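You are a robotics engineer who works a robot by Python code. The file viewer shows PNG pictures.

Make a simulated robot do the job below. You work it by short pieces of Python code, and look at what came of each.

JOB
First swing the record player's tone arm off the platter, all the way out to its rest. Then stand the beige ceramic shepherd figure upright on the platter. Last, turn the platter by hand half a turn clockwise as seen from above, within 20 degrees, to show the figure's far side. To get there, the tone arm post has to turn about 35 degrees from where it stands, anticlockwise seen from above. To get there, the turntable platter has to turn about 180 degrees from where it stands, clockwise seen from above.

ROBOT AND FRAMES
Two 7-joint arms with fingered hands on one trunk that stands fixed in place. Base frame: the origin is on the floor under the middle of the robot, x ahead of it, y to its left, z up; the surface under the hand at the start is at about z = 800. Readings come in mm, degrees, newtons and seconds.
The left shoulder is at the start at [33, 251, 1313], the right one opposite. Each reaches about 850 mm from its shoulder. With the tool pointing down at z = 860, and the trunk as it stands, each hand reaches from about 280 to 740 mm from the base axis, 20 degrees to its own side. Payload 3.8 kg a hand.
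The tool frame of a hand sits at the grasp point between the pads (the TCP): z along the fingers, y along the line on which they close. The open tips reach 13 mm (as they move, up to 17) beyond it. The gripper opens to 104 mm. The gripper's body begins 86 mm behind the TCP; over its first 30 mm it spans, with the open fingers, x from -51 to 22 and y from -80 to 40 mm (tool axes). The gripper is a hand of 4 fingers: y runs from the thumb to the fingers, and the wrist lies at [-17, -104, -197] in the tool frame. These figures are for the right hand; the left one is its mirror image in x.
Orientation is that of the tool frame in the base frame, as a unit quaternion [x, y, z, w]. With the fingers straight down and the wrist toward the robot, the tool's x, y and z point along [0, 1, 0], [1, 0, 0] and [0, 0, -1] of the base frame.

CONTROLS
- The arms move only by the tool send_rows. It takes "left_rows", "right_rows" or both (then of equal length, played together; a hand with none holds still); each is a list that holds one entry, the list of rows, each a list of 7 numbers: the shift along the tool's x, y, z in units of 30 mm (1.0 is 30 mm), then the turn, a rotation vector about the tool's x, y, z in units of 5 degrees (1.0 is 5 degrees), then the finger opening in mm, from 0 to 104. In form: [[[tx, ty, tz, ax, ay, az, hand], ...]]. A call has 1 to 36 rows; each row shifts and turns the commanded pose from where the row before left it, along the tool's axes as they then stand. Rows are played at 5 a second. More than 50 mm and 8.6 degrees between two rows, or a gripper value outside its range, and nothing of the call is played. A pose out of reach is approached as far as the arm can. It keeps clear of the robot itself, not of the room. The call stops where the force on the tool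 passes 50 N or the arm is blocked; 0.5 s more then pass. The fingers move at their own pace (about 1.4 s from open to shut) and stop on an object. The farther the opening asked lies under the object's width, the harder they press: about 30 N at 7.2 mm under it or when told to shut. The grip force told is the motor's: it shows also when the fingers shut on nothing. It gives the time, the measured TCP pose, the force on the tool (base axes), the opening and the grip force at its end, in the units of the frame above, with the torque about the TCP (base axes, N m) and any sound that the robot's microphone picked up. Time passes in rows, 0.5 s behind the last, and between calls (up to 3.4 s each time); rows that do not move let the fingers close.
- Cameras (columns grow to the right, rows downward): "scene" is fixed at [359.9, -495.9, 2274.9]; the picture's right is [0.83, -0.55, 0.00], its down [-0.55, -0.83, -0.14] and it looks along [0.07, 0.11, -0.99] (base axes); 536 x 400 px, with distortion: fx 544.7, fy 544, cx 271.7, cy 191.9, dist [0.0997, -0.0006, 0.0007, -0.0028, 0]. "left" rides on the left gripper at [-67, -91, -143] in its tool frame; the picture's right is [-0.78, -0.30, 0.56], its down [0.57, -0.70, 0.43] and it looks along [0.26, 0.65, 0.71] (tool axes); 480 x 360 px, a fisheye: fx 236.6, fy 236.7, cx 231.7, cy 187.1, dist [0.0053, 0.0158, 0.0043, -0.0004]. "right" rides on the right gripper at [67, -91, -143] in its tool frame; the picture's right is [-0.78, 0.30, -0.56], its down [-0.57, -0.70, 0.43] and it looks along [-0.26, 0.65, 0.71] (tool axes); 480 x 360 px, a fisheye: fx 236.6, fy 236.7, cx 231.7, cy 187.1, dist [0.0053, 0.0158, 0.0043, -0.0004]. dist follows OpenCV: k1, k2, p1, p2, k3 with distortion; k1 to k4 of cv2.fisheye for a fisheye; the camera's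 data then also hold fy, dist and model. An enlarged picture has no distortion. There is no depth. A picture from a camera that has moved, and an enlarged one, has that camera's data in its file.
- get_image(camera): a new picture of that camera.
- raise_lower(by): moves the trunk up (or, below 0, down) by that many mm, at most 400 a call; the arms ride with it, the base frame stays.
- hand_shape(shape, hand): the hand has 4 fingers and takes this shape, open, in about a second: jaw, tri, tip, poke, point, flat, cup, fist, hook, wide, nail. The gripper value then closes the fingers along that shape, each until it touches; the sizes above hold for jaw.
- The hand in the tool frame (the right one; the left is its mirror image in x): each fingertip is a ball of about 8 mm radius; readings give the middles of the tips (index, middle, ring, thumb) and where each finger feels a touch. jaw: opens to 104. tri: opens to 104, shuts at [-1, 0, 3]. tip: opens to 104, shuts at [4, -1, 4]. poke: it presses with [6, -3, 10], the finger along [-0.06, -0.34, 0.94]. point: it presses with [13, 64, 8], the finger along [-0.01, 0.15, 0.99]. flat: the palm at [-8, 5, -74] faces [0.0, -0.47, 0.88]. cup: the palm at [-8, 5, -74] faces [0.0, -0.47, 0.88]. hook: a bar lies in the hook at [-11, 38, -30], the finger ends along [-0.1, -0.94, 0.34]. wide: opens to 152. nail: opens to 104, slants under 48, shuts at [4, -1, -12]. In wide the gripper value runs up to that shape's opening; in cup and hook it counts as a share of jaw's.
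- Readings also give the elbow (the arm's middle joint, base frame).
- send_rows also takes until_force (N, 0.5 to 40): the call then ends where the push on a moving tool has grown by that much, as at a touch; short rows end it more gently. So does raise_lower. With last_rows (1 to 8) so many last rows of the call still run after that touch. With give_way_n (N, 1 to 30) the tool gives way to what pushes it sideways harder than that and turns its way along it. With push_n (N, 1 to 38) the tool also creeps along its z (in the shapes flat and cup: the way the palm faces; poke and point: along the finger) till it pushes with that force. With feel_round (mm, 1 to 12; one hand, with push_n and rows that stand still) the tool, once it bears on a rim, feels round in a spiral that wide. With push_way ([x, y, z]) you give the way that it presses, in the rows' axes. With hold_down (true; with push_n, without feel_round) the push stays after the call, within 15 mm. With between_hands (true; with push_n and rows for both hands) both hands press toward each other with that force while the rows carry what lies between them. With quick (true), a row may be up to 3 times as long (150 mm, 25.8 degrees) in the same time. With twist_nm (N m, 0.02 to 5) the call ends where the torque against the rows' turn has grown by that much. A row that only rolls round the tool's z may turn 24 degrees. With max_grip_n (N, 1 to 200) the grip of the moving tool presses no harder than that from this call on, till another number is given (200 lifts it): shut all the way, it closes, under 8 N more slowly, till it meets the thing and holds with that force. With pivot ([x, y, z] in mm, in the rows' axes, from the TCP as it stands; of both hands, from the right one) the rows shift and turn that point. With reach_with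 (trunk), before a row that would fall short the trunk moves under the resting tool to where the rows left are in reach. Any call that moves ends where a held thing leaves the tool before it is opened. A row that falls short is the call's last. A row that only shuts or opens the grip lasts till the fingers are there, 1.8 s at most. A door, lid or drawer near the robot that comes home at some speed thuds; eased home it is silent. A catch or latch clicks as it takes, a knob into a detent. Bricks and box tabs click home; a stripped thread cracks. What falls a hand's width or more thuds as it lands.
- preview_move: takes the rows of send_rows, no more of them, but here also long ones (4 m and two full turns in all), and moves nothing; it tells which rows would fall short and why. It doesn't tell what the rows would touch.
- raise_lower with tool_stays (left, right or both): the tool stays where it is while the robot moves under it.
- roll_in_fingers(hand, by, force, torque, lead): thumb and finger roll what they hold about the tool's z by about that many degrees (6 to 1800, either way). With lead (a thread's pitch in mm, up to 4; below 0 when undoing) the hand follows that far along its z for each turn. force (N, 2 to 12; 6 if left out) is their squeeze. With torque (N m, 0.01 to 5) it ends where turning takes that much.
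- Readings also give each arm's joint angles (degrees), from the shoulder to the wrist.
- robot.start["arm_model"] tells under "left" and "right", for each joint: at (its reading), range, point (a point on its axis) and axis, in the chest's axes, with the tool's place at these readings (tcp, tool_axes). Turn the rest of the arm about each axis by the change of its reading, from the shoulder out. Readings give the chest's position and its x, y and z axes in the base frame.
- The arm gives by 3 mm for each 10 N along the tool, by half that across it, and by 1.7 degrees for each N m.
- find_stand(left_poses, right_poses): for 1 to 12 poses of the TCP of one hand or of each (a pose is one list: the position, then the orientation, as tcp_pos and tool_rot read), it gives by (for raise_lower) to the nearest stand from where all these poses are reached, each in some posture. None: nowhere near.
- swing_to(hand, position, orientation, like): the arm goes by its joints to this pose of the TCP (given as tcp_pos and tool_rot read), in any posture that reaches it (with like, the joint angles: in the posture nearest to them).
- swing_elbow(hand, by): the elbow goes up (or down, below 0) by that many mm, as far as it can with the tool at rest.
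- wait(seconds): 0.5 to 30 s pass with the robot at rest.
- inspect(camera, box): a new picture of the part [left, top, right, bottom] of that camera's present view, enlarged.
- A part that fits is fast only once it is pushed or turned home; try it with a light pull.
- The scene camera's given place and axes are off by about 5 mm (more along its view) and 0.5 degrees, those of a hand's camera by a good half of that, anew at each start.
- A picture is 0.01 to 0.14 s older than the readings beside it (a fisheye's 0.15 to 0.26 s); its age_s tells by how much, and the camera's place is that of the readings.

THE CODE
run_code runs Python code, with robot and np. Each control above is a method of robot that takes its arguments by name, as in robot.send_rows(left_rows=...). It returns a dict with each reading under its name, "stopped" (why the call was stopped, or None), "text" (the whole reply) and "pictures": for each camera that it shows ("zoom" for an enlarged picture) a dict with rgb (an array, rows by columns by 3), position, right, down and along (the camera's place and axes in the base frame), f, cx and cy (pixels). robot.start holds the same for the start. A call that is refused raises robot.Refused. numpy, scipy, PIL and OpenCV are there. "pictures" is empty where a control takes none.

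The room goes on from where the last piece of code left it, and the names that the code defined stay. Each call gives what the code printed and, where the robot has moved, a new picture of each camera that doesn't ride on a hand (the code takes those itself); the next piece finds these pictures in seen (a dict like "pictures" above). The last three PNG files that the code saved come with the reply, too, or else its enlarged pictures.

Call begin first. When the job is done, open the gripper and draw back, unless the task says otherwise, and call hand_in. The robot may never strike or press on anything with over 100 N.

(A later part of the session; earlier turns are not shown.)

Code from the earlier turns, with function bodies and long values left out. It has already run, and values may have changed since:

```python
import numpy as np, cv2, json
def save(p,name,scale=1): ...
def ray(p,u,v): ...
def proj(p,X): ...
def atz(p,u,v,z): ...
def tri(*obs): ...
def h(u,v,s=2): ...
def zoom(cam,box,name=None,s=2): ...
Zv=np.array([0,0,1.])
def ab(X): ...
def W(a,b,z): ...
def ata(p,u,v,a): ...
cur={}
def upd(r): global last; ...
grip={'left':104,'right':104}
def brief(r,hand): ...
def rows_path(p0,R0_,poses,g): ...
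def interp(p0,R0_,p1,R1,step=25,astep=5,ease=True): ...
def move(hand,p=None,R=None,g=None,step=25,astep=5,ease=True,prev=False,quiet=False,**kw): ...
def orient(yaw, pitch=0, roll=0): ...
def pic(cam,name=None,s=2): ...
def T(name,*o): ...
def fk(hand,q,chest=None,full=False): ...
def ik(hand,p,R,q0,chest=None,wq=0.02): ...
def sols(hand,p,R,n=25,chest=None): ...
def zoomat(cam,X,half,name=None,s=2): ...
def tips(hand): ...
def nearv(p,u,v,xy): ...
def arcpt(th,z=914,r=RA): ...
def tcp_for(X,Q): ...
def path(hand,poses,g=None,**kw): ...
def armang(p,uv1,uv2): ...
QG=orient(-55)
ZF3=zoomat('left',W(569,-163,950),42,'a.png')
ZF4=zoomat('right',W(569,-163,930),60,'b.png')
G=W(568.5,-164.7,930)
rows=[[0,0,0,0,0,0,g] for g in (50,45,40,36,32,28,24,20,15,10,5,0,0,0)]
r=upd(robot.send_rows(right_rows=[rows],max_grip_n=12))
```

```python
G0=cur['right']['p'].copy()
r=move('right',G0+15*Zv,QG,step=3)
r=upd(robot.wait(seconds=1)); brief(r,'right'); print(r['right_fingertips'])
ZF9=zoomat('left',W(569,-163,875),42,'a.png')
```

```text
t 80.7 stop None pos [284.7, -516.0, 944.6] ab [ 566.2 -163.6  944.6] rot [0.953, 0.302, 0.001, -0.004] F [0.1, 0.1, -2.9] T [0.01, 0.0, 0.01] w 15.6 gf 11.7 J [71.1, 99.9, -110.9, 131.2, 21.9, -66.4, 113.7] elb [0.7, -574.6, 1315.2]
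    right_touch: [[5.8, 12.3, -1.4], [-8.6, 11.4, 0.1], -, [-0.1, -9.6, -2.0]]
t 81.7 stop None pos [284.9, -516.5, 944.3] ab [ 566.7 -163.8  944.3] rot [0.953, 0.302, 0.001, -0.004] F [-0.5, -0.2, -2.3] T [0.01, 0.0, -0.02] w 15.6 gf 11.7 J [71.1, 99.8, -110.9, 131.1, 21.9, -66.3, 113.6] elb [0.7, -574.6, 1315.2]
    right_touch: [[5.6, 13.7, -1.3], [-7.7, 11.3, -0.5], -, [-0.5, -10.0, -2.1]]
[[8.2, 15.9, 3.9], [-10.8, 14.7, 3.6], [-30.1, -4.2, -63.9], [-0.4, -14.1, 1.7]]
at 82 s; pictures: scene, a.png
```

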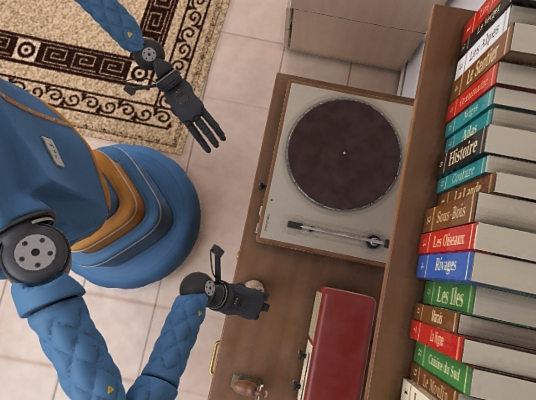

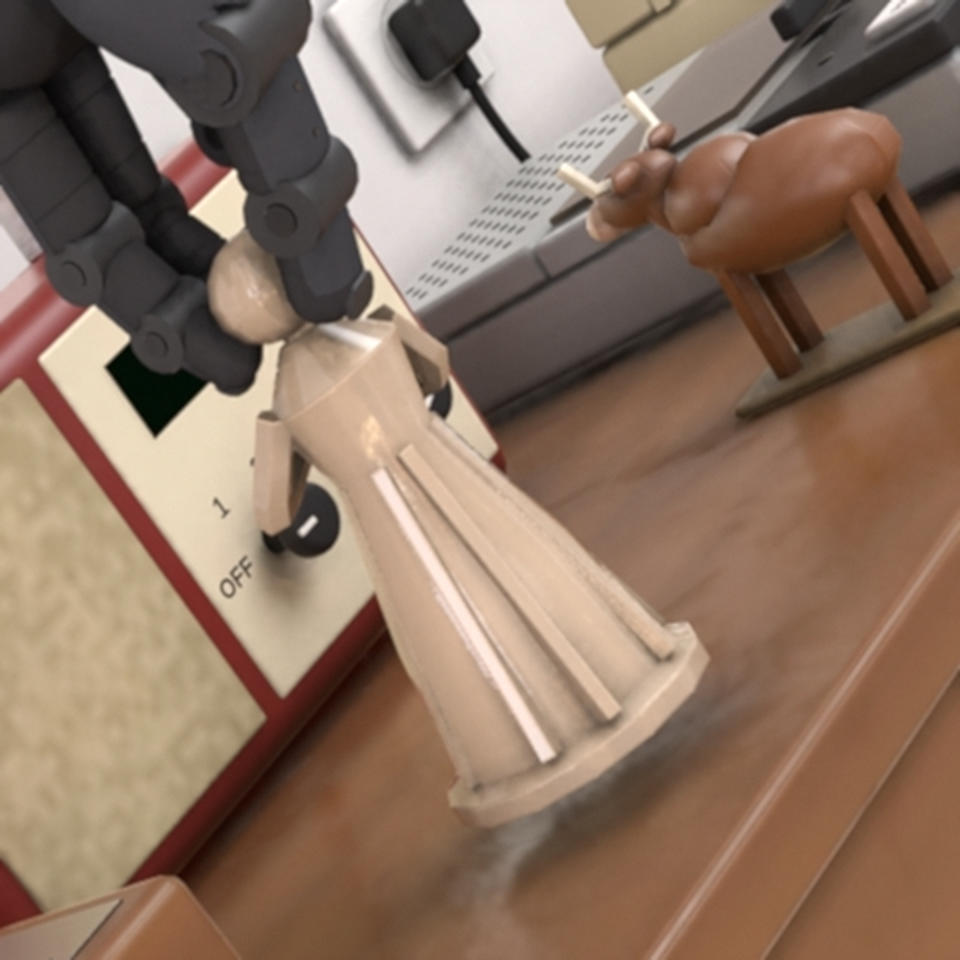

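```python
r=move('left',(490,-20,945),orient(-20,35))
C=W(729.5,235,0)
def onplat(hd,rr,z): return C+np.array([rr*np.cos(np.radians(hd)),rr*np.sin(np.radians(hd)),z])
TG=onplat(110,60,1027); print(TG,ab(TG))
QP=orient(-50)
def multi(hand,wps,step=20,astep=4):
    p,R=cur[hand]['p'],cur[hand]['R'];ps=[]
    for q,Q_ in wps:
        ps+=interp(p,R,q,Q_,step,astep,False);p,R=q,Q_
    return ps
ps=multi('right',[(W(570,-160,1040),QG),(W(590,-70,1085),QG),(TG+58*Zv,QP),(TG,QP)],step=30)
print(robot.preview_move(right_rows=[rows_path(cur['right']['p'],cur['right']['R'],ps,0)])['text'])
```

```text
t 85.9 stop None pos [491.4, -21.3, 944.9] ab [362.5 332.4 944.9] rot [0.784, 0.544, 0.17, 0.245] F [0.8, -0.4, -0.1] T [0.01, 0.01, 0.05] w 103.7 gf 0.0 J [58.0, 23.1, -101.9, 104.7, -23.8, -66.4, 97.8] elb [283.5, 354.3, 1138.7]
    right_touch: [[5.6, 13.2, -1.1], [-7.9, 11.9, -0.1], -, [-0.6, -9.9, -2.5]]
[ 661.48328185 -293.28274605 1027.        ] [ 675.1  260.4 1027. ]
every row is in reach
right fingertips at the last pose, as now bent (base frame): [[677.0, -301.0, 1023.0], [662.0, -312.0, 1024.0], [635.0, -310.0, 1091.0], [651.0, -283.0, 1025.0]]
at 86 s; pictures: scene
```

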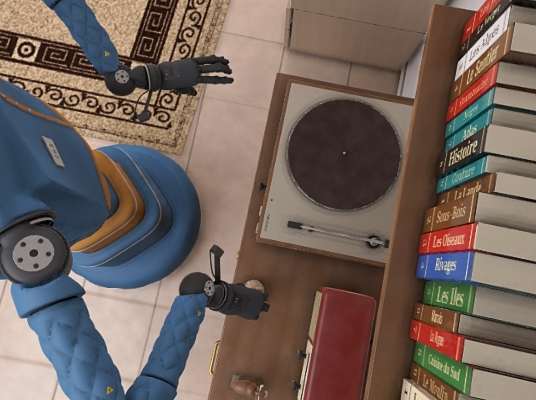

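```python
r=move('right',W(570,-160,1040),QG,step=10)
if not r['stopped']: r=move('right',W(585,-110,1088),QG,step=10)
if not r['stopped']: r=move('right',W(600,100,1088),QP,step=14)
if not r['stopped']: r=move('right',TG+45*Zv,QP,step=14)
L7=pic('left','l.png')
ZF10=zoomat('left',TG-45*Zv,65,'a.png')
R7=pic('right','r.png')
```

```text
t 89.2 stop None pos [289.0, -519.2, 1041.2] ab [ 571.5 -162.8 1041.2] rot [0.953, 0.302, -0.002, 0.001] F [0.7, 0.2, -2.0] T [-0.01, 0.01, 0.0] w 16.2 gf 11.6 J [83.0, 108.9, -102.0, 139.0, 37.7, -75.9, 96.8] elb [-45.5, -564.9, 1323.2]
    right_touch: [[5.6, 13.5, -1.1], [-7.9, 11.1, 0.5], -, [-0.5, -9.8, -2.4]]
t 91.9 stop None pos [334.7, -489.7, 1087.9] ab [ 582.9 -109.6 1087.9] rot [0.954, 0.301, -0.002, 0.0] F [0.0, -0.3, -2.0] T [-0.02, -0.03, -0.03] w 16.2 gf 11.9 J [87.1, 99.1, -93.0, 137.7, 47.7, -87.8, 96.4] elb [7.2, -574.1, 1316.2]
    right_touch: [[6.0, 12.9, -0.7], [-7.9, 10.9, -0.4], -, [0.3, -9.7, -3.3]]
t 97.0 stop None pos [497.2, -353.4, 1087.6] ab [ 601.5  101.7 1087.6] rot [0.941, 0.339, 0.001, 0.0] F [0.1, -0.3, -1.6] T [-0.02, 0.01, 0.01] w 16.3 gf 12.2 J [87.3, 59.3, -90.7, 115.0, 50.0, -96.9, 105.1] elb [222.9, -512.6, 1303.6]
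    right_touch: [[6.1, 13.1, -1.0], [-8.1, 10.8, 0.0], -, [-1.0, -9.0, -2.7]]
t 101.3 stop None pos [660.6, -292.6, 1073.2] ab [ 674.   260.2 1073.2] rot [0.939, 0.344, 0.0, -0.001] F [-0.2, 0.1, -2.4] T [-0.01, -0.04, -0.02] w 16.5 gf 11.9 J [87.8, 29.9, -90.9, 68.6, 50.6, -85.8, 91.5] elb [325.8, -384.8, 1292.9]
    right_touch: [[5.6, 13.6, -2.8], [-7.9, 10.6, 0.1], -, [0.2, -8.8, -3.3]]
at 101 s; pictures: scene, l.png, a.png, r.png
```

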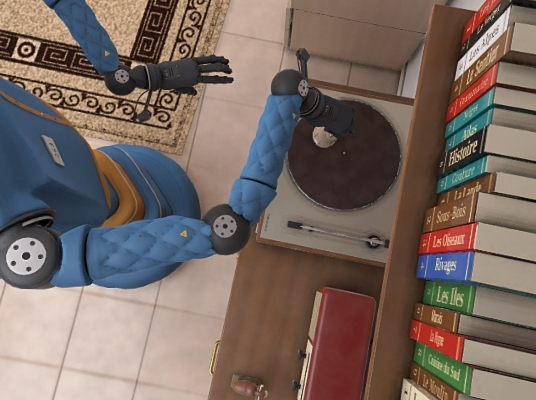

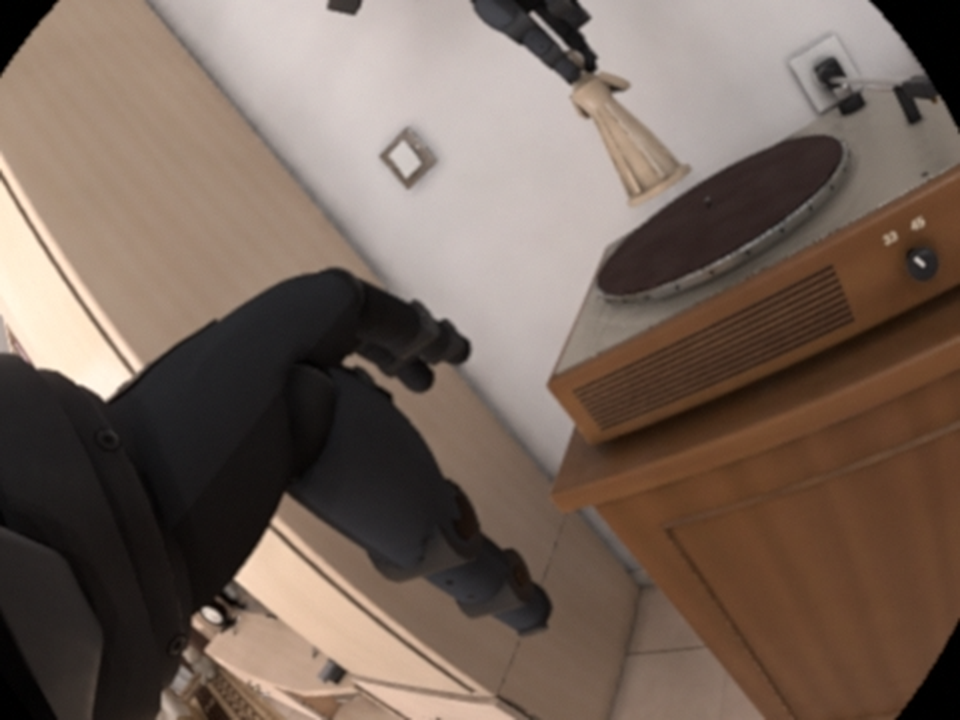

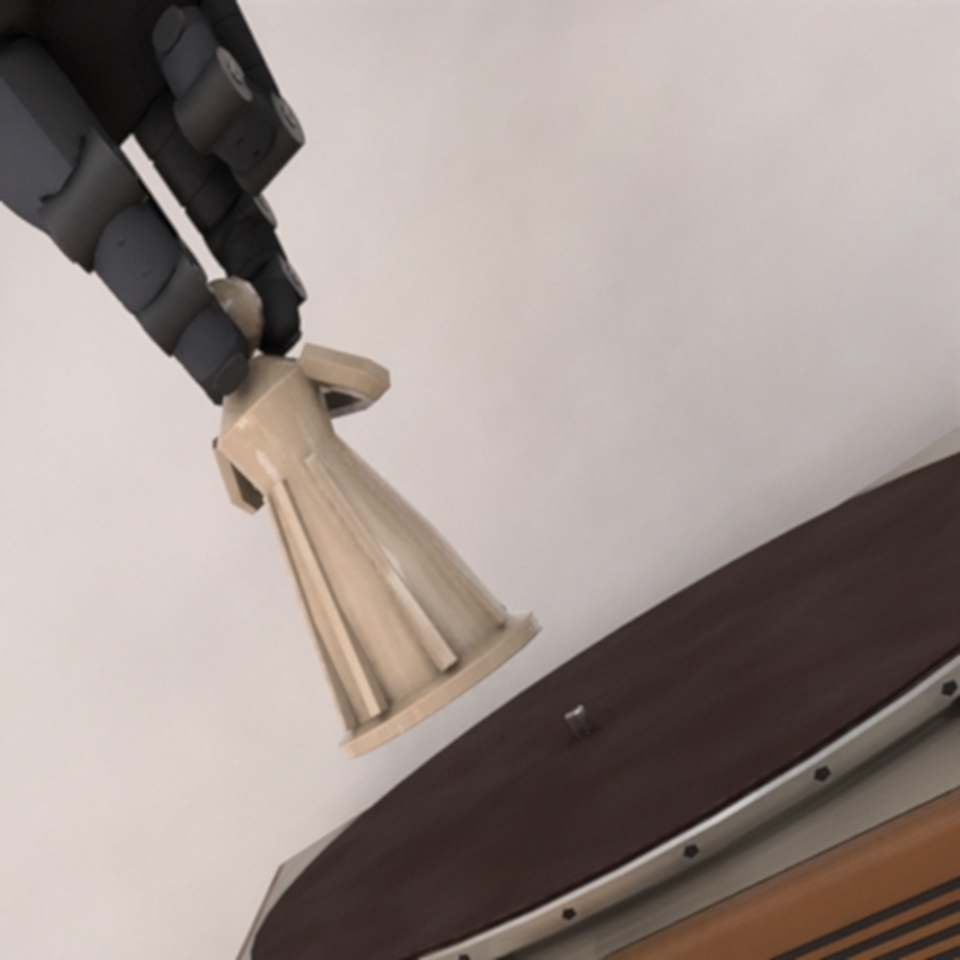

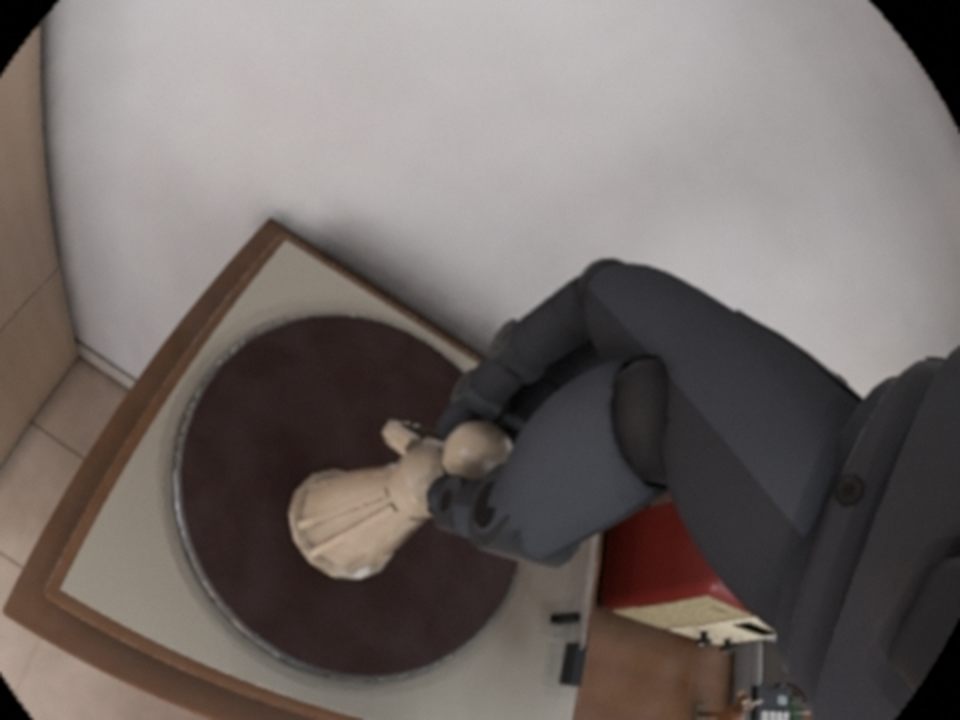

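```python
print('base L/R',ab(nearv(ZF10,*h(352,757),TG)),ab(nearv(ZF10,*h(541,628),TG)))
r=move('right',TG+12*Zv,QP,step=6)
r=move('right',TG-8*Zv,QP,step=0.8,ease=False,until_force=2.5)
r=upd(robot.wait(seconds=1)); brief(r,'right')
ZF11=zoomat('left',TG-70*Zv,65,'a.png')
```

```text
base L/R [669.1 290.7 943.8] [676.7 226.4 942.8]
t 103.2 stop None pos [661.9, -293.4, 1039.5] ab [ 675.5  260.6 1039.5] rot [0.939, 0.344, 0.0, 0.0] F [0.4, -0.3, -2.5] T [0.01, 0.03, -0.04] w 16.1 gf 12.3 J [85.2, 29.1, -92.7, 66.6, 49.5, -82.3, 93.1] elb [326.7, -380.2, 1281.0]
    right_touch: [[6.2, 12.1, -2.1], [-8.0, 10.0, 0.3], -, [-1.3, -10.3, -3.5]]
t 108.9 stop stopped in row 26 (right hand): the force on the tool changed by as much as was asked; the commanded pose now lies on the row's line, as far along as the tool got pos [660.9, -294.5, 1019.2] ab [ 675.6  259.1 1019.2] rot [0.941, 0.338, 0.001, 0.002] F [0.0, 1.2, 0.3] T [-0.08, -0.01, 0.02] w 11.1 gf 12.3 J [83.2, 28.3, -92.8, 65.0, 48.2, -81.0, 94.1] elb [328.9, -377.0, 1271.7]
    right_touch: [[5.5, 11.1, -3.2], [-6.9, 8.9, 6.0], -, [0.2, -10.4, -5.4]]
t 109.9 stop None pos [660.8, -294.3, 1019.2] ab [ 675.4  259.2 1019.2] rot [0.941, 0.339, 0.0, 0.002] F [-0.5, -0.6, 1.8] T [-0.09, 0.0, 0.03] w 11.8 gf 11.4 J [83.2, 28.2, -92.8, 65.0, 48.2, -81.0, 94.1] elb [328.9, -377.0, 1271.7]
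    right_touch: [[6.2, 9.2, -1.9], [-6.9, 9.4, 7.2], -, [0.1, -9.8, -5.0]]
at 110 s; pictures: scene, a.png
```

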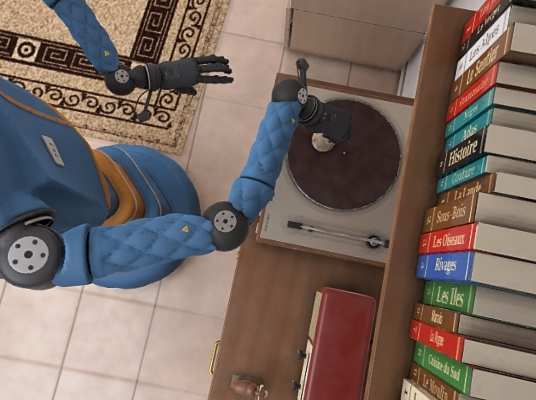

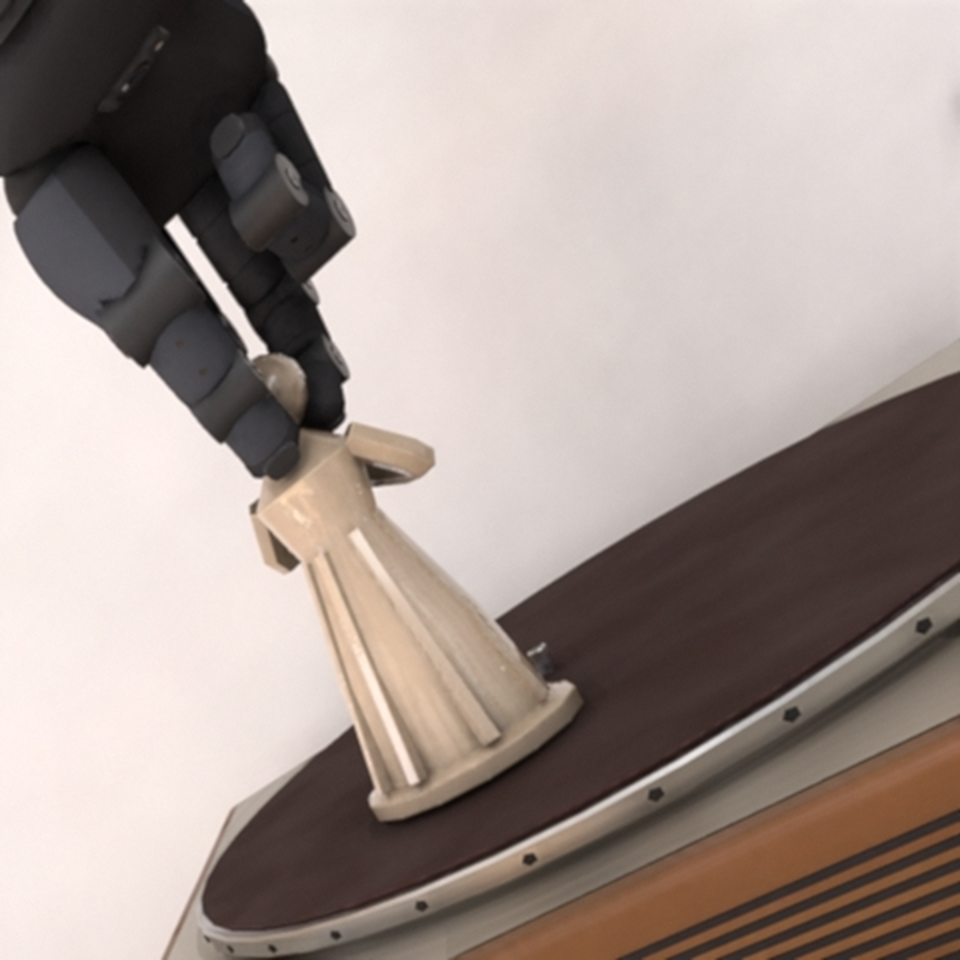

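```python
rows=[[0,0,-0.03,0,0,0,g] for g in (8,14,18)]+[[0,0,0,0,0,0,g] for g in (22,26,30,35,40,46,52,58,64,64,64)]
r=upd(robot.send_rows(right_rows=[rows])); grip['right']=64; brief(r,'right')
ZF12=zoomat('left',TG-70*Zv,65,'a.png')
if r['right_width']>58 and 'right_touch' not in r['text']:
    r=move('right',cur['right']['p']+70*Zv,QP,step=8,until_force=4)
    ZF13=zoomat('left',TG-70*Zv,65,'b.png')
```

```text
t 114.9 stop None pos [661.8, -293.7, 1021.4] ab [ 675.6  260.3 1021.4] rot [0.941, 0.339, 0.001, -0.001] F [0.3, -0.4, 0.0] T [-0.04, 0.03, 0.0] w 62.5 gf 0.0 J [83.3, 28.4, -92.7, 65.3, 48.3, -81.1, 94.0] elb [328.0, -377.4, 1267.7]
t 118.6 stop None pos [661.4, -293.7, 1091.4] ab [ 675.4  260.  1091.4] rot [0.94, 0.341, 0.002, 0.001] F [-0.6, 0.1, 0.3] T [0.01, -0.01, 0.01] w 62.7 gf 0.1 J [88.8, 30.0, -89.2, 68.7, 50.4, -87.7, 90.3] elb [325.6, -384.5, 1299.8]
at 119 s; pictures: scene, a.png, b.png
```

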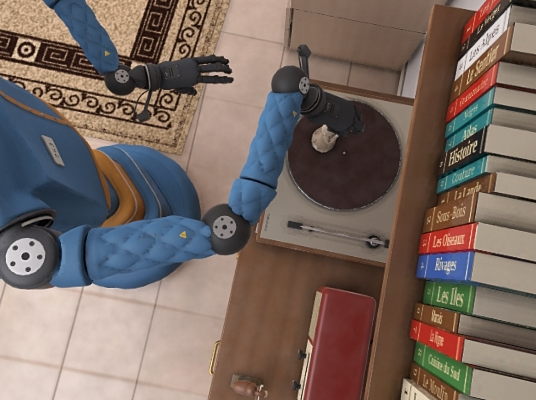

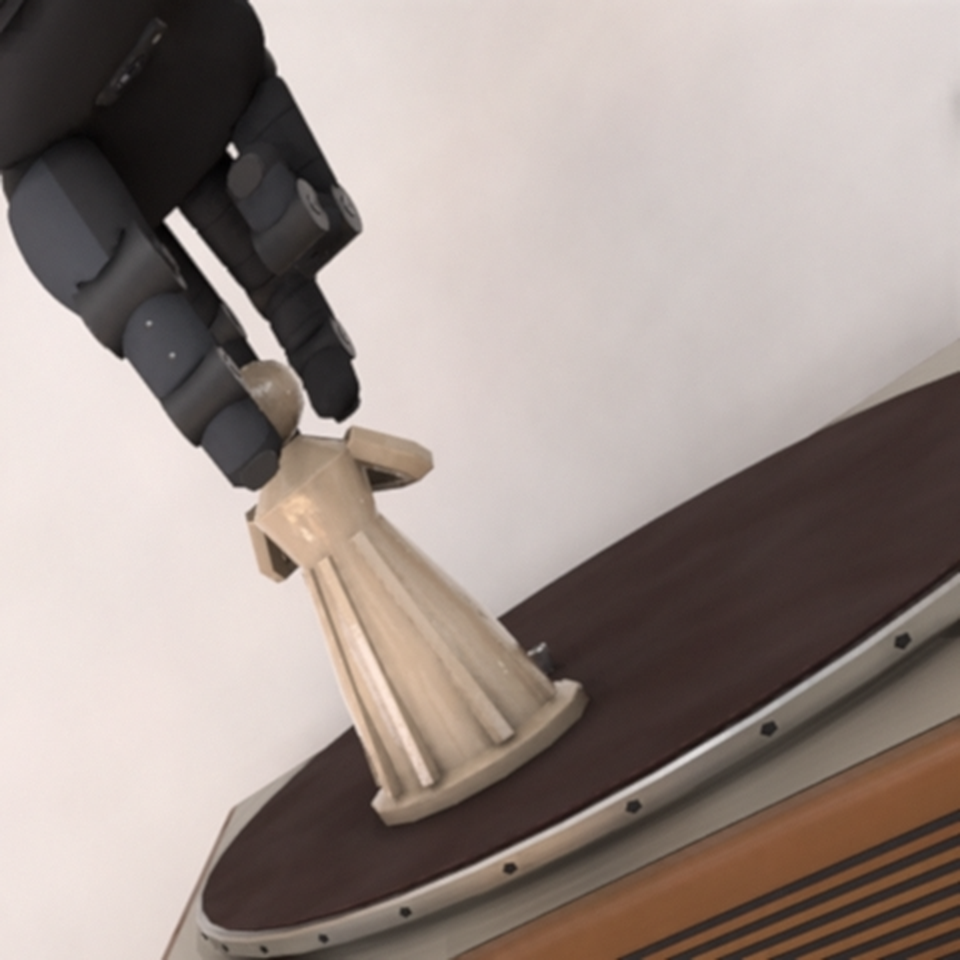

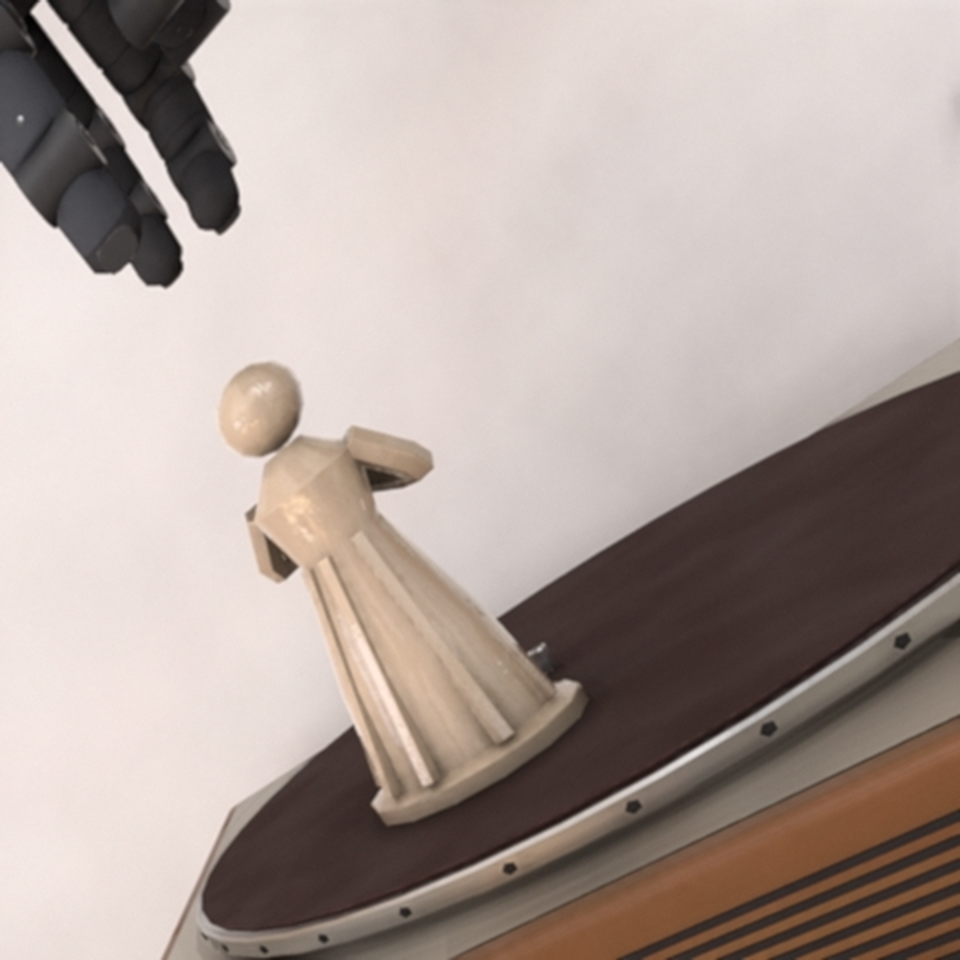

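```python
def dotang(p,uvs,z=888):
    out=[]
    for uv in uvs:
        o,d=ray(p,*h(*uv)); oc=o[:2]-C[:2]; a_=d[:2]@d[:2]; b_=2*oc@d[:2]; c_=oc@oc-146**2
        t=(-b_-np.sqrt(b_*b_-4*a_*c_))/(2*a_); X=o+t*d; out.append((round(np.degrees(np.arctan2(X[1]-C[1],X[0]-C[0])),1),round(X[2])))
    return out
print('before',dotang(ZF10,[(569,913),(691,850),(822,773)]))
print('set',dotang(ZF11,[(529,859),(655,794),(792,714)]))
print('released',dotang(ZF13,[(510,868),(633,806),(769,728)]))
Q2=orient(-20)
r=move('right',cur['right']['p']+20*Zv,QP,step=10)
r=move('right',tcp_for(onplat(-115,120,1110),Q2),Q2,step=20)
r=upd(robot.hand_shape(shape='poke',hand='right')); grip['right']=0
r=move('right',tcp_for(onplat(-115,120,1090),Q2),Q2,step=10,g=0); print(r['right_fingertips'])
ZP0=zoom('scene',[280,90,410,220],'a.png')
ps=multi('right',[(tcp_for(onplat(-115,120,902),Q2),Q2)],step=40)+[(tcp_for(onplat(t,120,902),Q2),Q2) for t in np.linspace(-115,-300,25)[1:]]
print(robot.preview_move(right_rows=[rows_path(cur['right']['p'],cur['right']['R'],ps,0)])['text'])
```

```text
before [(np.float64(129.4), 886), (np.float64(141.5), 886), (np.float64(153.6), 886)]
set [(np.float64(129.1), 886), (np.float64(141.2), 886), (np.float64(153.5), 886)]
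released [(np.float64(127.2), 886), (np.float64(139.2), 886), (np.float64(151.5), 886)]
t 120.1 stop None pos [662.4, -294.8, 1113.0] ab [ 676.8  259.9 1113. ] rot [0.94, 0.341, 0.002, 0.001] F [-0.4, 0.1, -0.5] T [0.01, -0.02, -0.01] w 62.7 gf 0.1 J [90.3, 30.2, -88.2, 68.8, 51.1, -89.3, 88.9] elb [325.1, -386.7, 1310.0]
t 123.9 stop None pos [641.9, -466.9, 1108.3] ab [ 784.   123.7 1108.3] rot [0.819, 0.574, -0.003, -0.001] F [0.4, 0.1, 0.0] T [0.01, 0.01, -0.01] w 62.7 gf 0.1 J [89.8, 55.5, -87.0, 71.8, 64.6, -61.7, 42.0] elb [241.2, -498.3, 1306.5]
t 127.0 stop None pos [639.8, -465.4, 1086.8] ab [ 781.5  123.3 1086.8] rot [0.819, 0.574, -0.003, -0.001] F [0.5, -0.5, -0.4] T [-0.03, 0.01, -0.01] w 0.0 gf 0.1 J [87.6, 55.7, -87.2, 72.0, 63.4, -59.7, 43.1] elb [240.4, -500.3, 1297.0]
[[5.9, -10.6, -1.4], [-10.9, -3.3, -45.2], [-30.0, -6.6, -54.2], [16.7, -1.0, -34.2]]
right hand would fall short: row 28, 29 (row 28: the arm is stretched; short by 12.0 mm and 0.0 degrees; the last pose is in reach with the trunk moved by -50.0 mm; with reach_with the robot looks for a place from which the rows are in reach)
right fingertips at the last pose, as now bent (base frame): [[742.0, -247.0, 902.0], [744.0, -266.0, 946.0], [734.0, -283.0, 955.0], [755.0, -240.0, 935.0]]
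at 127 s; pictures: scene, a.png
```

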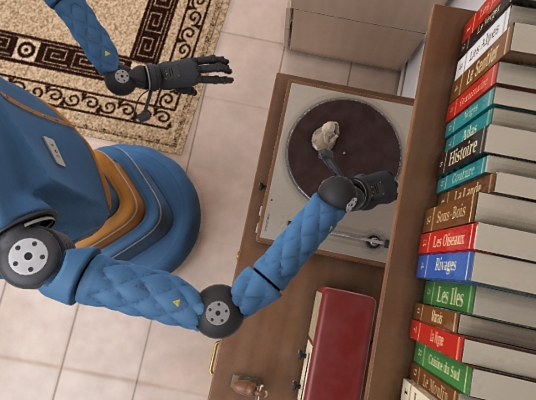

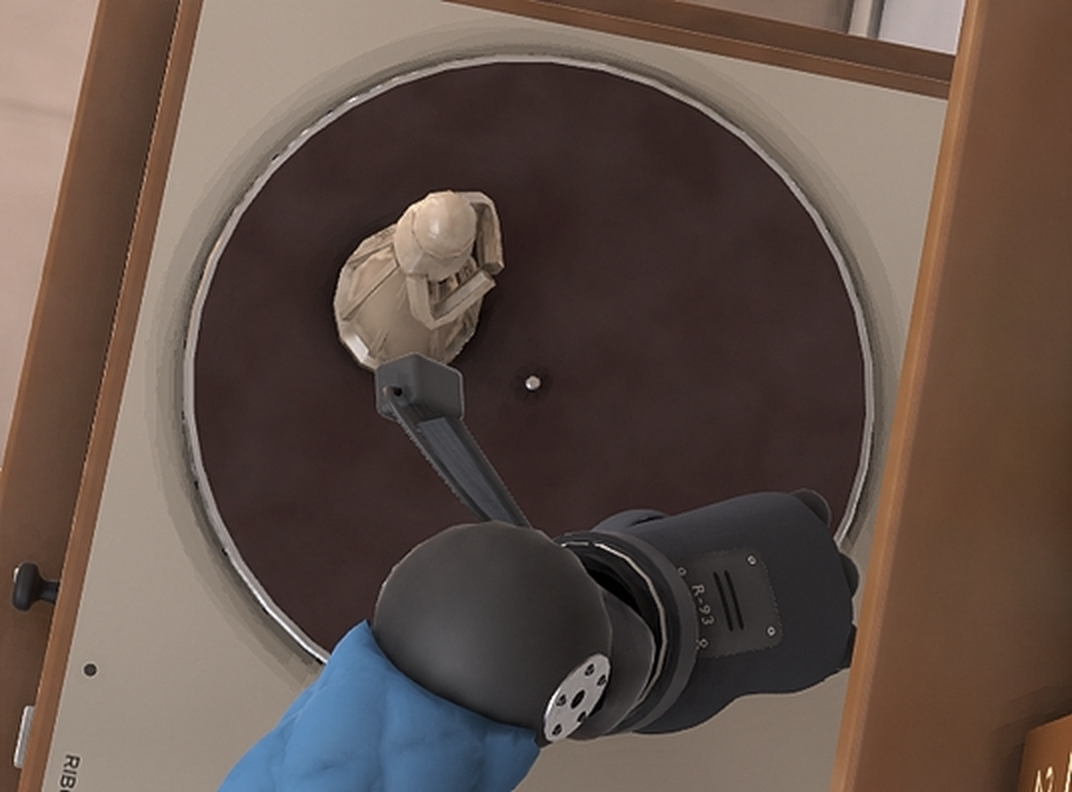

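```python
def figang(p,head,spin=None):
    global SPS
    if spin is not None: SPS=atz(p,*h(*spin),903)
    X=atz(p,*h(*head),1028); d=X-SPS
    return round(np.degrees(np.arctan2(d[1],d[0])),1),round(np.hypot(d[0],d[1]),1)
print(figang(ZP0,(443,222),(533,383)))
r=upd(robot.raise_lower(by=-70,tool_stays='both')); brief(r,'right'); brief(r,'left')
TIP=np.array(r['right_fingertips'][0])
ps=multi('right',[(tcp_for(onplat(-103,120,902),Q2),Q2)],step=40)+[(tcp_for(onplat(t,120,902),Q2),Q2) for t in np.linspace(-103,-290,25)[1:]]
pv=robot.preview_move(right_rows=[rows_path(cur['right']['p'],cur['right']['R'],ps,0)])['text']; print(pv)
if 'every row' in pv:
    r=move('right',tcp_for(onplat(-103,120,1085),Q2),Q2,step=15)
    r=move('right',tcp_for(onplat(-103,120,918),Q2),Q2,step=12,until_force=4)
    L8=pic('left','l.png'); R8=pic('right','r.png')
```

```text
(np.float64(110.4), np.float64(62.6))
t 128.8 stop None pos [639.4, -467.9, 1087.1] ab [ 783.   121.3 1087.1] rot [0.819, 0.574, -0.002, 0.0] F [0.4, -0.6, 1.0] T [0.0, 0.0, -0.02] w 0.0 gf 0.0 J [95.9, 57.7, -84.6, 75.4, 65.8, -68.2, 40.7] elb [240.8, -506.0, 1253.0]
t 128.8 stop None pos [491.0, -20.1, 945.1] ab [361.4 333.  945.1] rot [0.784, 0.544, 0.171, 0.246] F [-0.8, -1.0, -1.1] T [0.01, 0.0, 0.0] w 103.7 gf 0.2 J [65.2, 25.3, -98.0, 117.2, -15.1, -73.9, 90.3] elb [312.6, 361.6, 1090.3]
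every row is in reach
right fingertips at the last pose, as now bent (base frame): [[723.0, -235.0, 903.0], [725.0, -254.0, 946.0], [715.0, -270.0, 955.0], [735.0, -228.0, 935.0]]
t 129.9 stop None pos [665.2, -474.0, 1083.7] ab [ 805.5  135.2 1083.7] rot [0.818, 0.575, 0.001, -0.003] F [-0.1, -0.3, -0.2] T [0.03, 0.0, -0.02] w 0.0 gf 0.0 J [95.1, 53.1, -83.7, 65.9, 67.2, -65.9, 35.9] elb [265.2, -489.8, 1247.9]
t 137.6 stop None pos [664.0, -476.9, 915.8] ab [806.7 132.3 915.8] rot [0.819, 0.574, 0.003, 0.001] F [0.8, 0.3, -0.5] T [-0.01, -0.02, -0.02] w 0.0 gf 0.1 J [79.0, 50.9, -87.5, 61.5, 61.0, -46.9, 43.1] elb [264.4, -481.4, 1179.8]
at 138 s; pictures: scene, l.png, r.png
```

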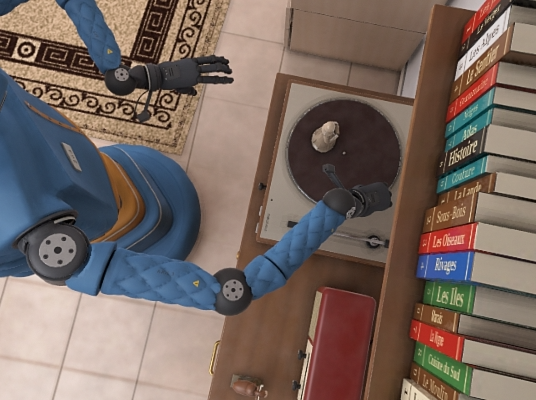

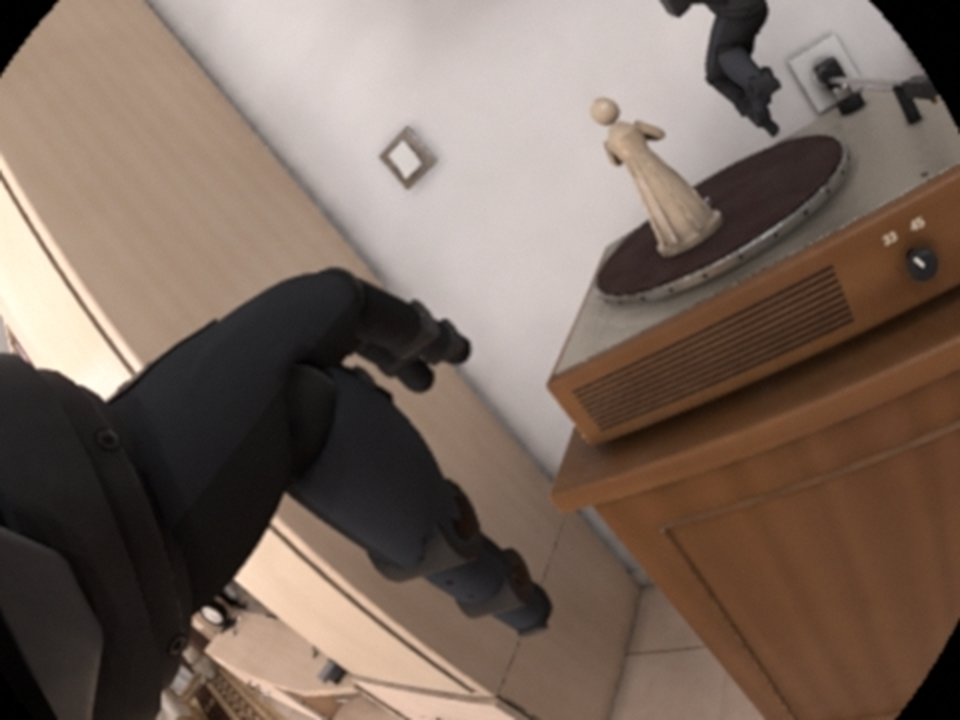

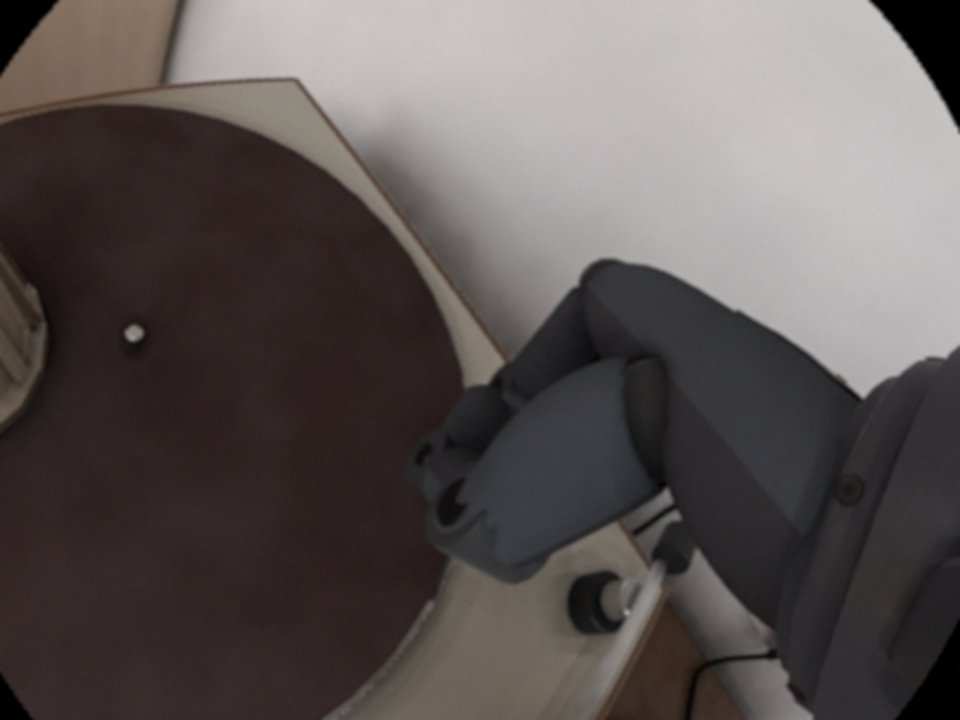

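```python
r=move('right',tcp_for(onplat(-103,120,894),Q2),Q2,step=1,ease=False,until_force=2)
print(ab(tips('right')[0]))
def stroke(t0,t1,n=30,push=3):
    z=cur['right']['p'][2]
    ts=[t0+(t1-t0)*(3*(i/n)**2-2*(i/n)**3) for i in range(1,n+1)]
    ps=[]
    for t in [t0,t0]+ts+[t1,t1]:
        P=tcp_for(onplat(t,120,900),Q2);P[2]=z;ps.append((P,Q2))
    r=path('right',ps,push_n=push,push_way=[0,0,1])
    d=tips('right')[0]-C; print('tip heading',np.degrees(np.arctan2(d[1],d[0])).round(1),'r',np.hypot(d[0],d[1]).round(1),'z',d[2].round(1),r['right_fingertips'][0])
    return r
if r['stopped']:
    r=stroke(-103,-148,n=22)
    ZP1=zoom('scene',[280,90,410,220],'a.png'); ZL9=zoomat('left',C+950*Zv,75,'b.png')
```

```text
t 141.7 stop stopped in row 18 (right hand): the force on the tool changed by as much as was asked; the commanded pose now lies on the row's line, as far along as the tool got pos [663.0, -476.4, 901.1] ab [805.7 131.9 901.1] rot [0.819, 0.574, -0.002, 0.002] F [0.7, -0.7, 2.1] T [-0.03, -0.01, 0.01] w 0.0 gf 0.0 J [77.5, 49.8, -87.4, 59.9, 60.5, -45.8, 43.0] elb [266.6, -478.8, 1172.9]
    right_touch: [[9.6, -8.8, 8.3], -, -, -]
[794.2 132.6 901.5]
t 147.4 stop None pos [589.4, -422.4, 904.6] ab [715.5 118.1 904.6] rot [0.818, 0.575, 0.001, -0.001] F [-0.5, -0.7, 2.9] T [-0.01, 0.0, 0.01] w 0.0 gf 0.0 J [74.5, 61.2, -86.8, 89.8, 46.7, -55.0, 64.1] elb [216.9, -518.4, 1177.9]
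    right_touch: [[10.8, 3.0, 10.8], -, -, -]
tip heading -143.9 r 111.5 z 901.7 [7.4, 0.0, 2.9]
at 147 s; pictures: scene, a.png, b.png
```

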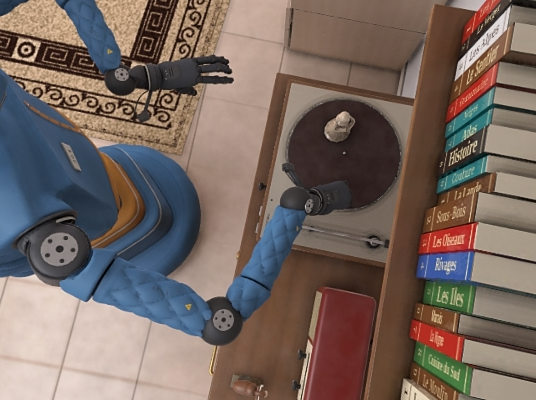

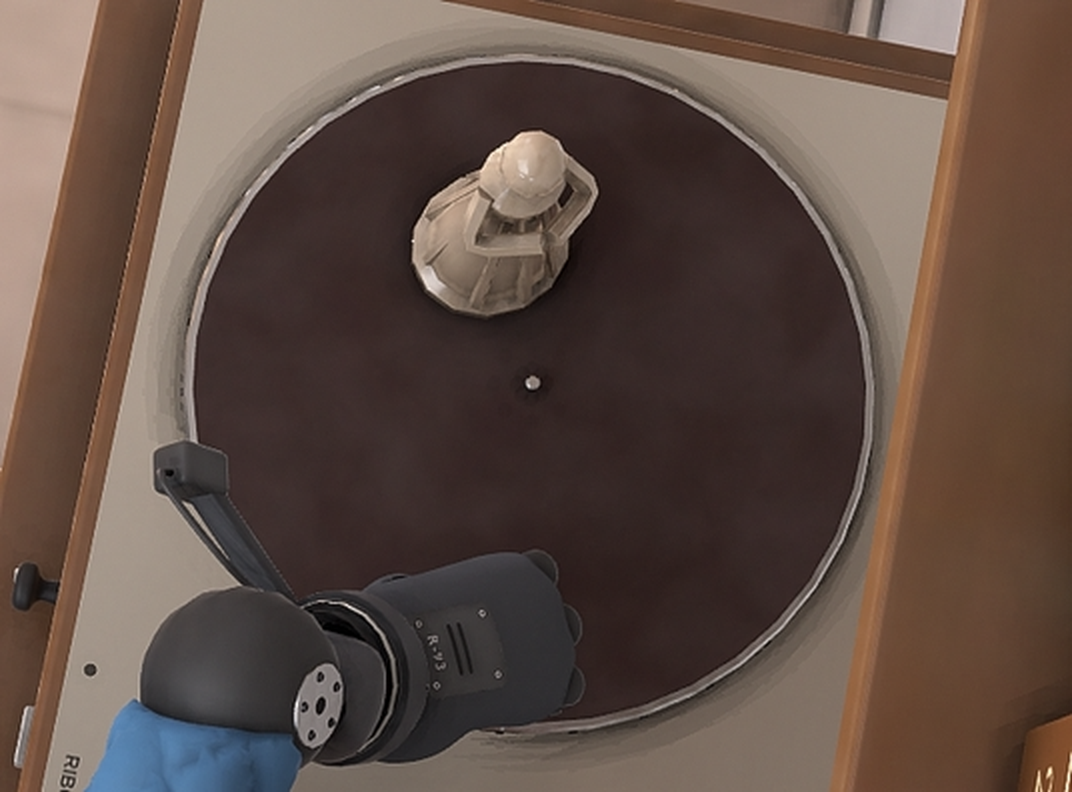

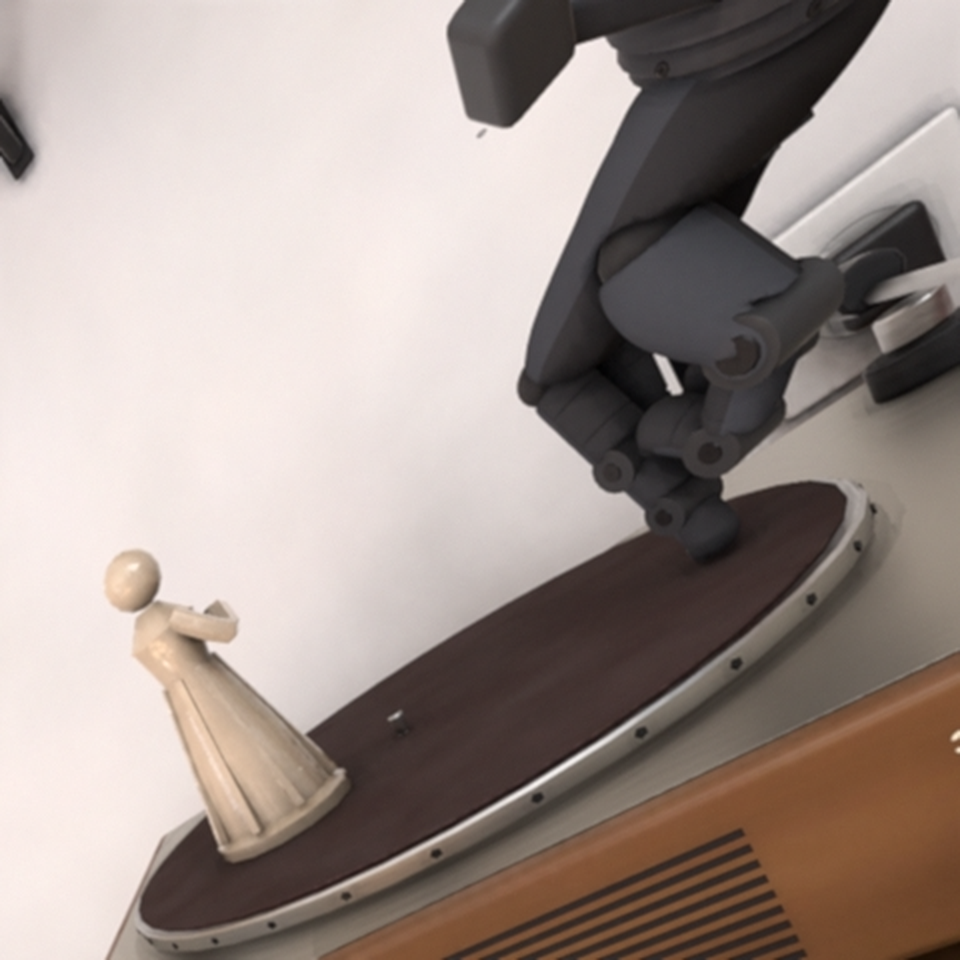

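```python
print(figang(ZP1,(535,162)))
r=stroke(-148,-218,n=30)
ZP2=zoom('scene',[280,90,410,220],'a.png'); ZL9=zoomat('left',C+950*Zv,75,'b.png')
```

```text
(np.float64(70.1), np.float64(62.5))
t 154.3 stop None pos [596.3, -284.2, 906.2] ab [622.6 220.7 906.2] rot [0.819, 0.574, 0.002, -0.001] F [-0.3, -0.4, 3.1] T [0.03, -0.02, 0.02] w 0.0 gf 0.0 J [73.1, 46.7, -84.4, 94.7, 38.5, -70.2, 77.7] elb [274.9, -464.5, 1156.2]
    right_touch: [[12.2, 5.7, 11.6], -, -, -]
tip heading 138.8 r 108.4 z 902.8 [7.0, 1.9, 3.4]
at 154 s; pictures: scene, a.png, b.png
```

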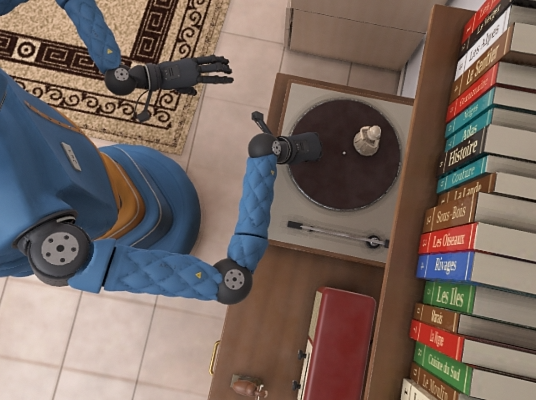

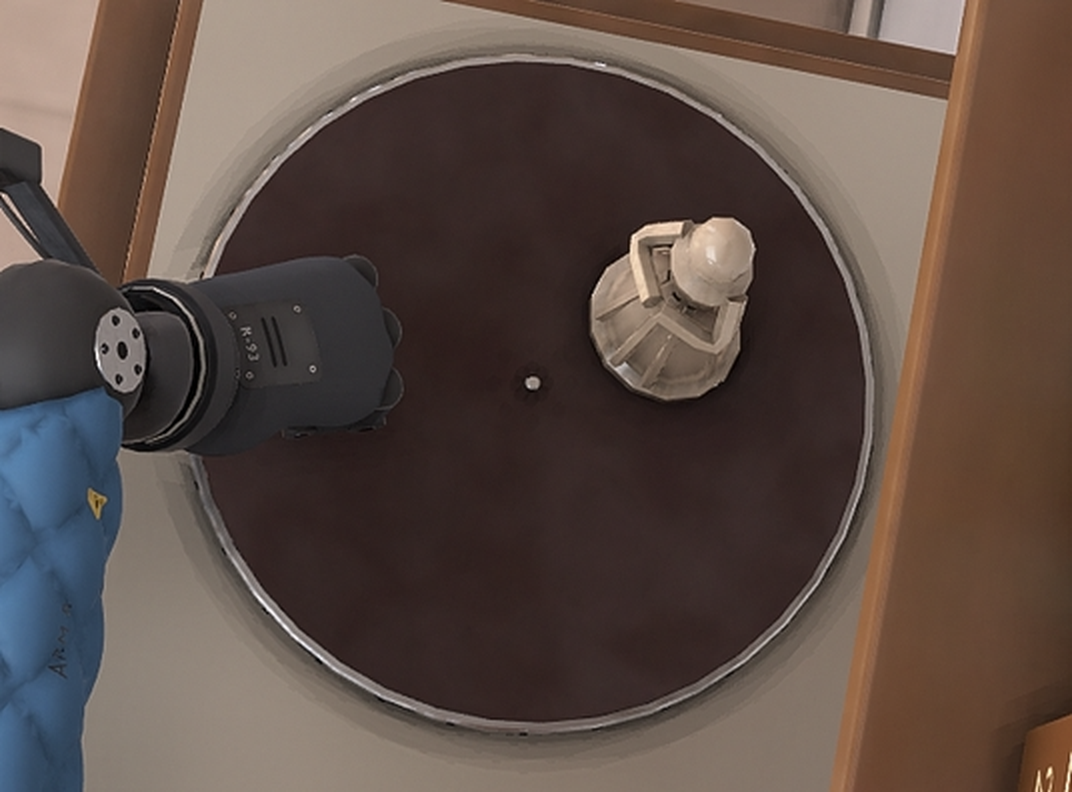

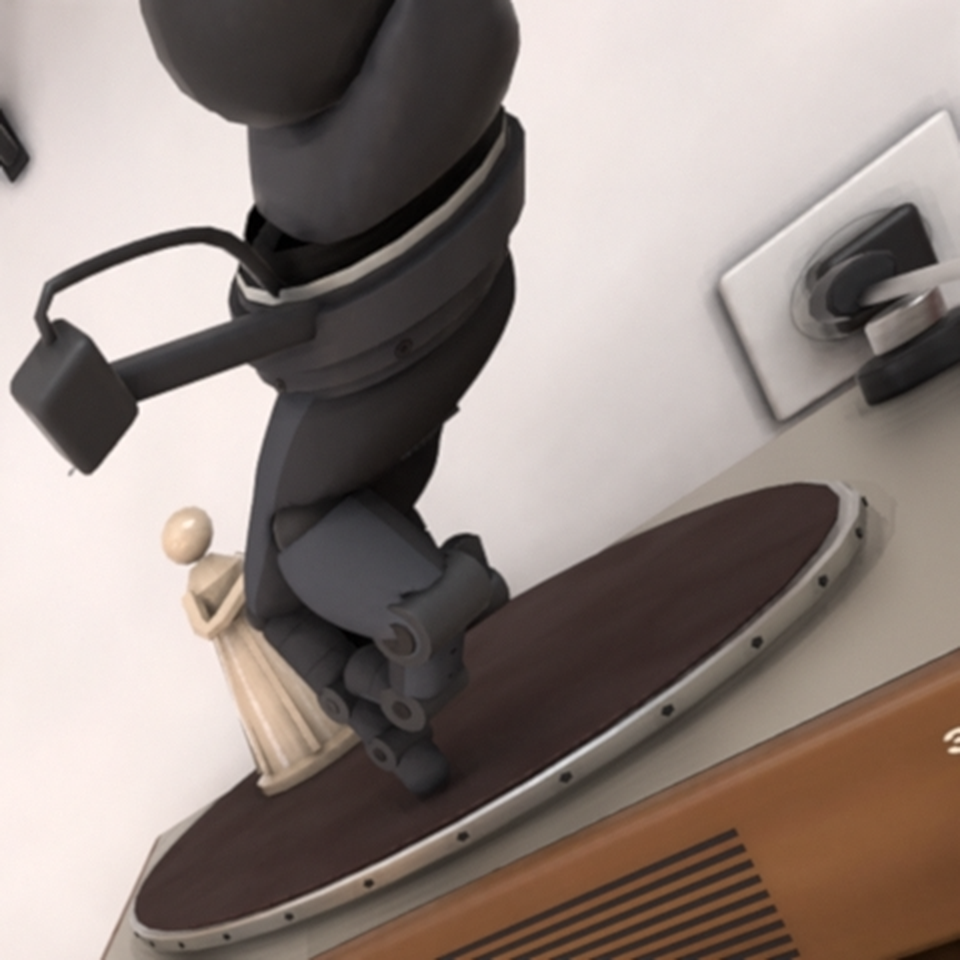

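```python
a,_=figang(ZP2,(722,250)); print(a,_)
rem=a-(110.4-179); print('remaining',rem)
r=stroke(-218,-218-rem/1.03,n=30)
ZP3=zoom('scene',[280,90,410,220],'a.png'); ZL9=zoomat('left',C+950*Zv,75,'b.png')
```

```text
-8.9 62.4
remaining 59.699999999999996
t 161.3 stop None pos [703.2, -239.4, 906.0] ab [666.5 328.  906. ] rot [0.819, 0.574, -0.002, 0.0] F [-0.5, -1.8, 3.0] T [0.02, -0.01, 0.03] w 0.0 gf 0.0 J [76.2, 24.9, -81.2, 59.3, 42.4, -63.3, 64.1] elb [337.8, -359.6, 1149.1]
    right_touch: [[12.6, 6.2, 12.4], -, -, -]
tip heading 77.7 r 118.9 z 902.6 [7.0, 1.9, 3.4]
at 161 s; pictures: scene, a.png, b.png
```

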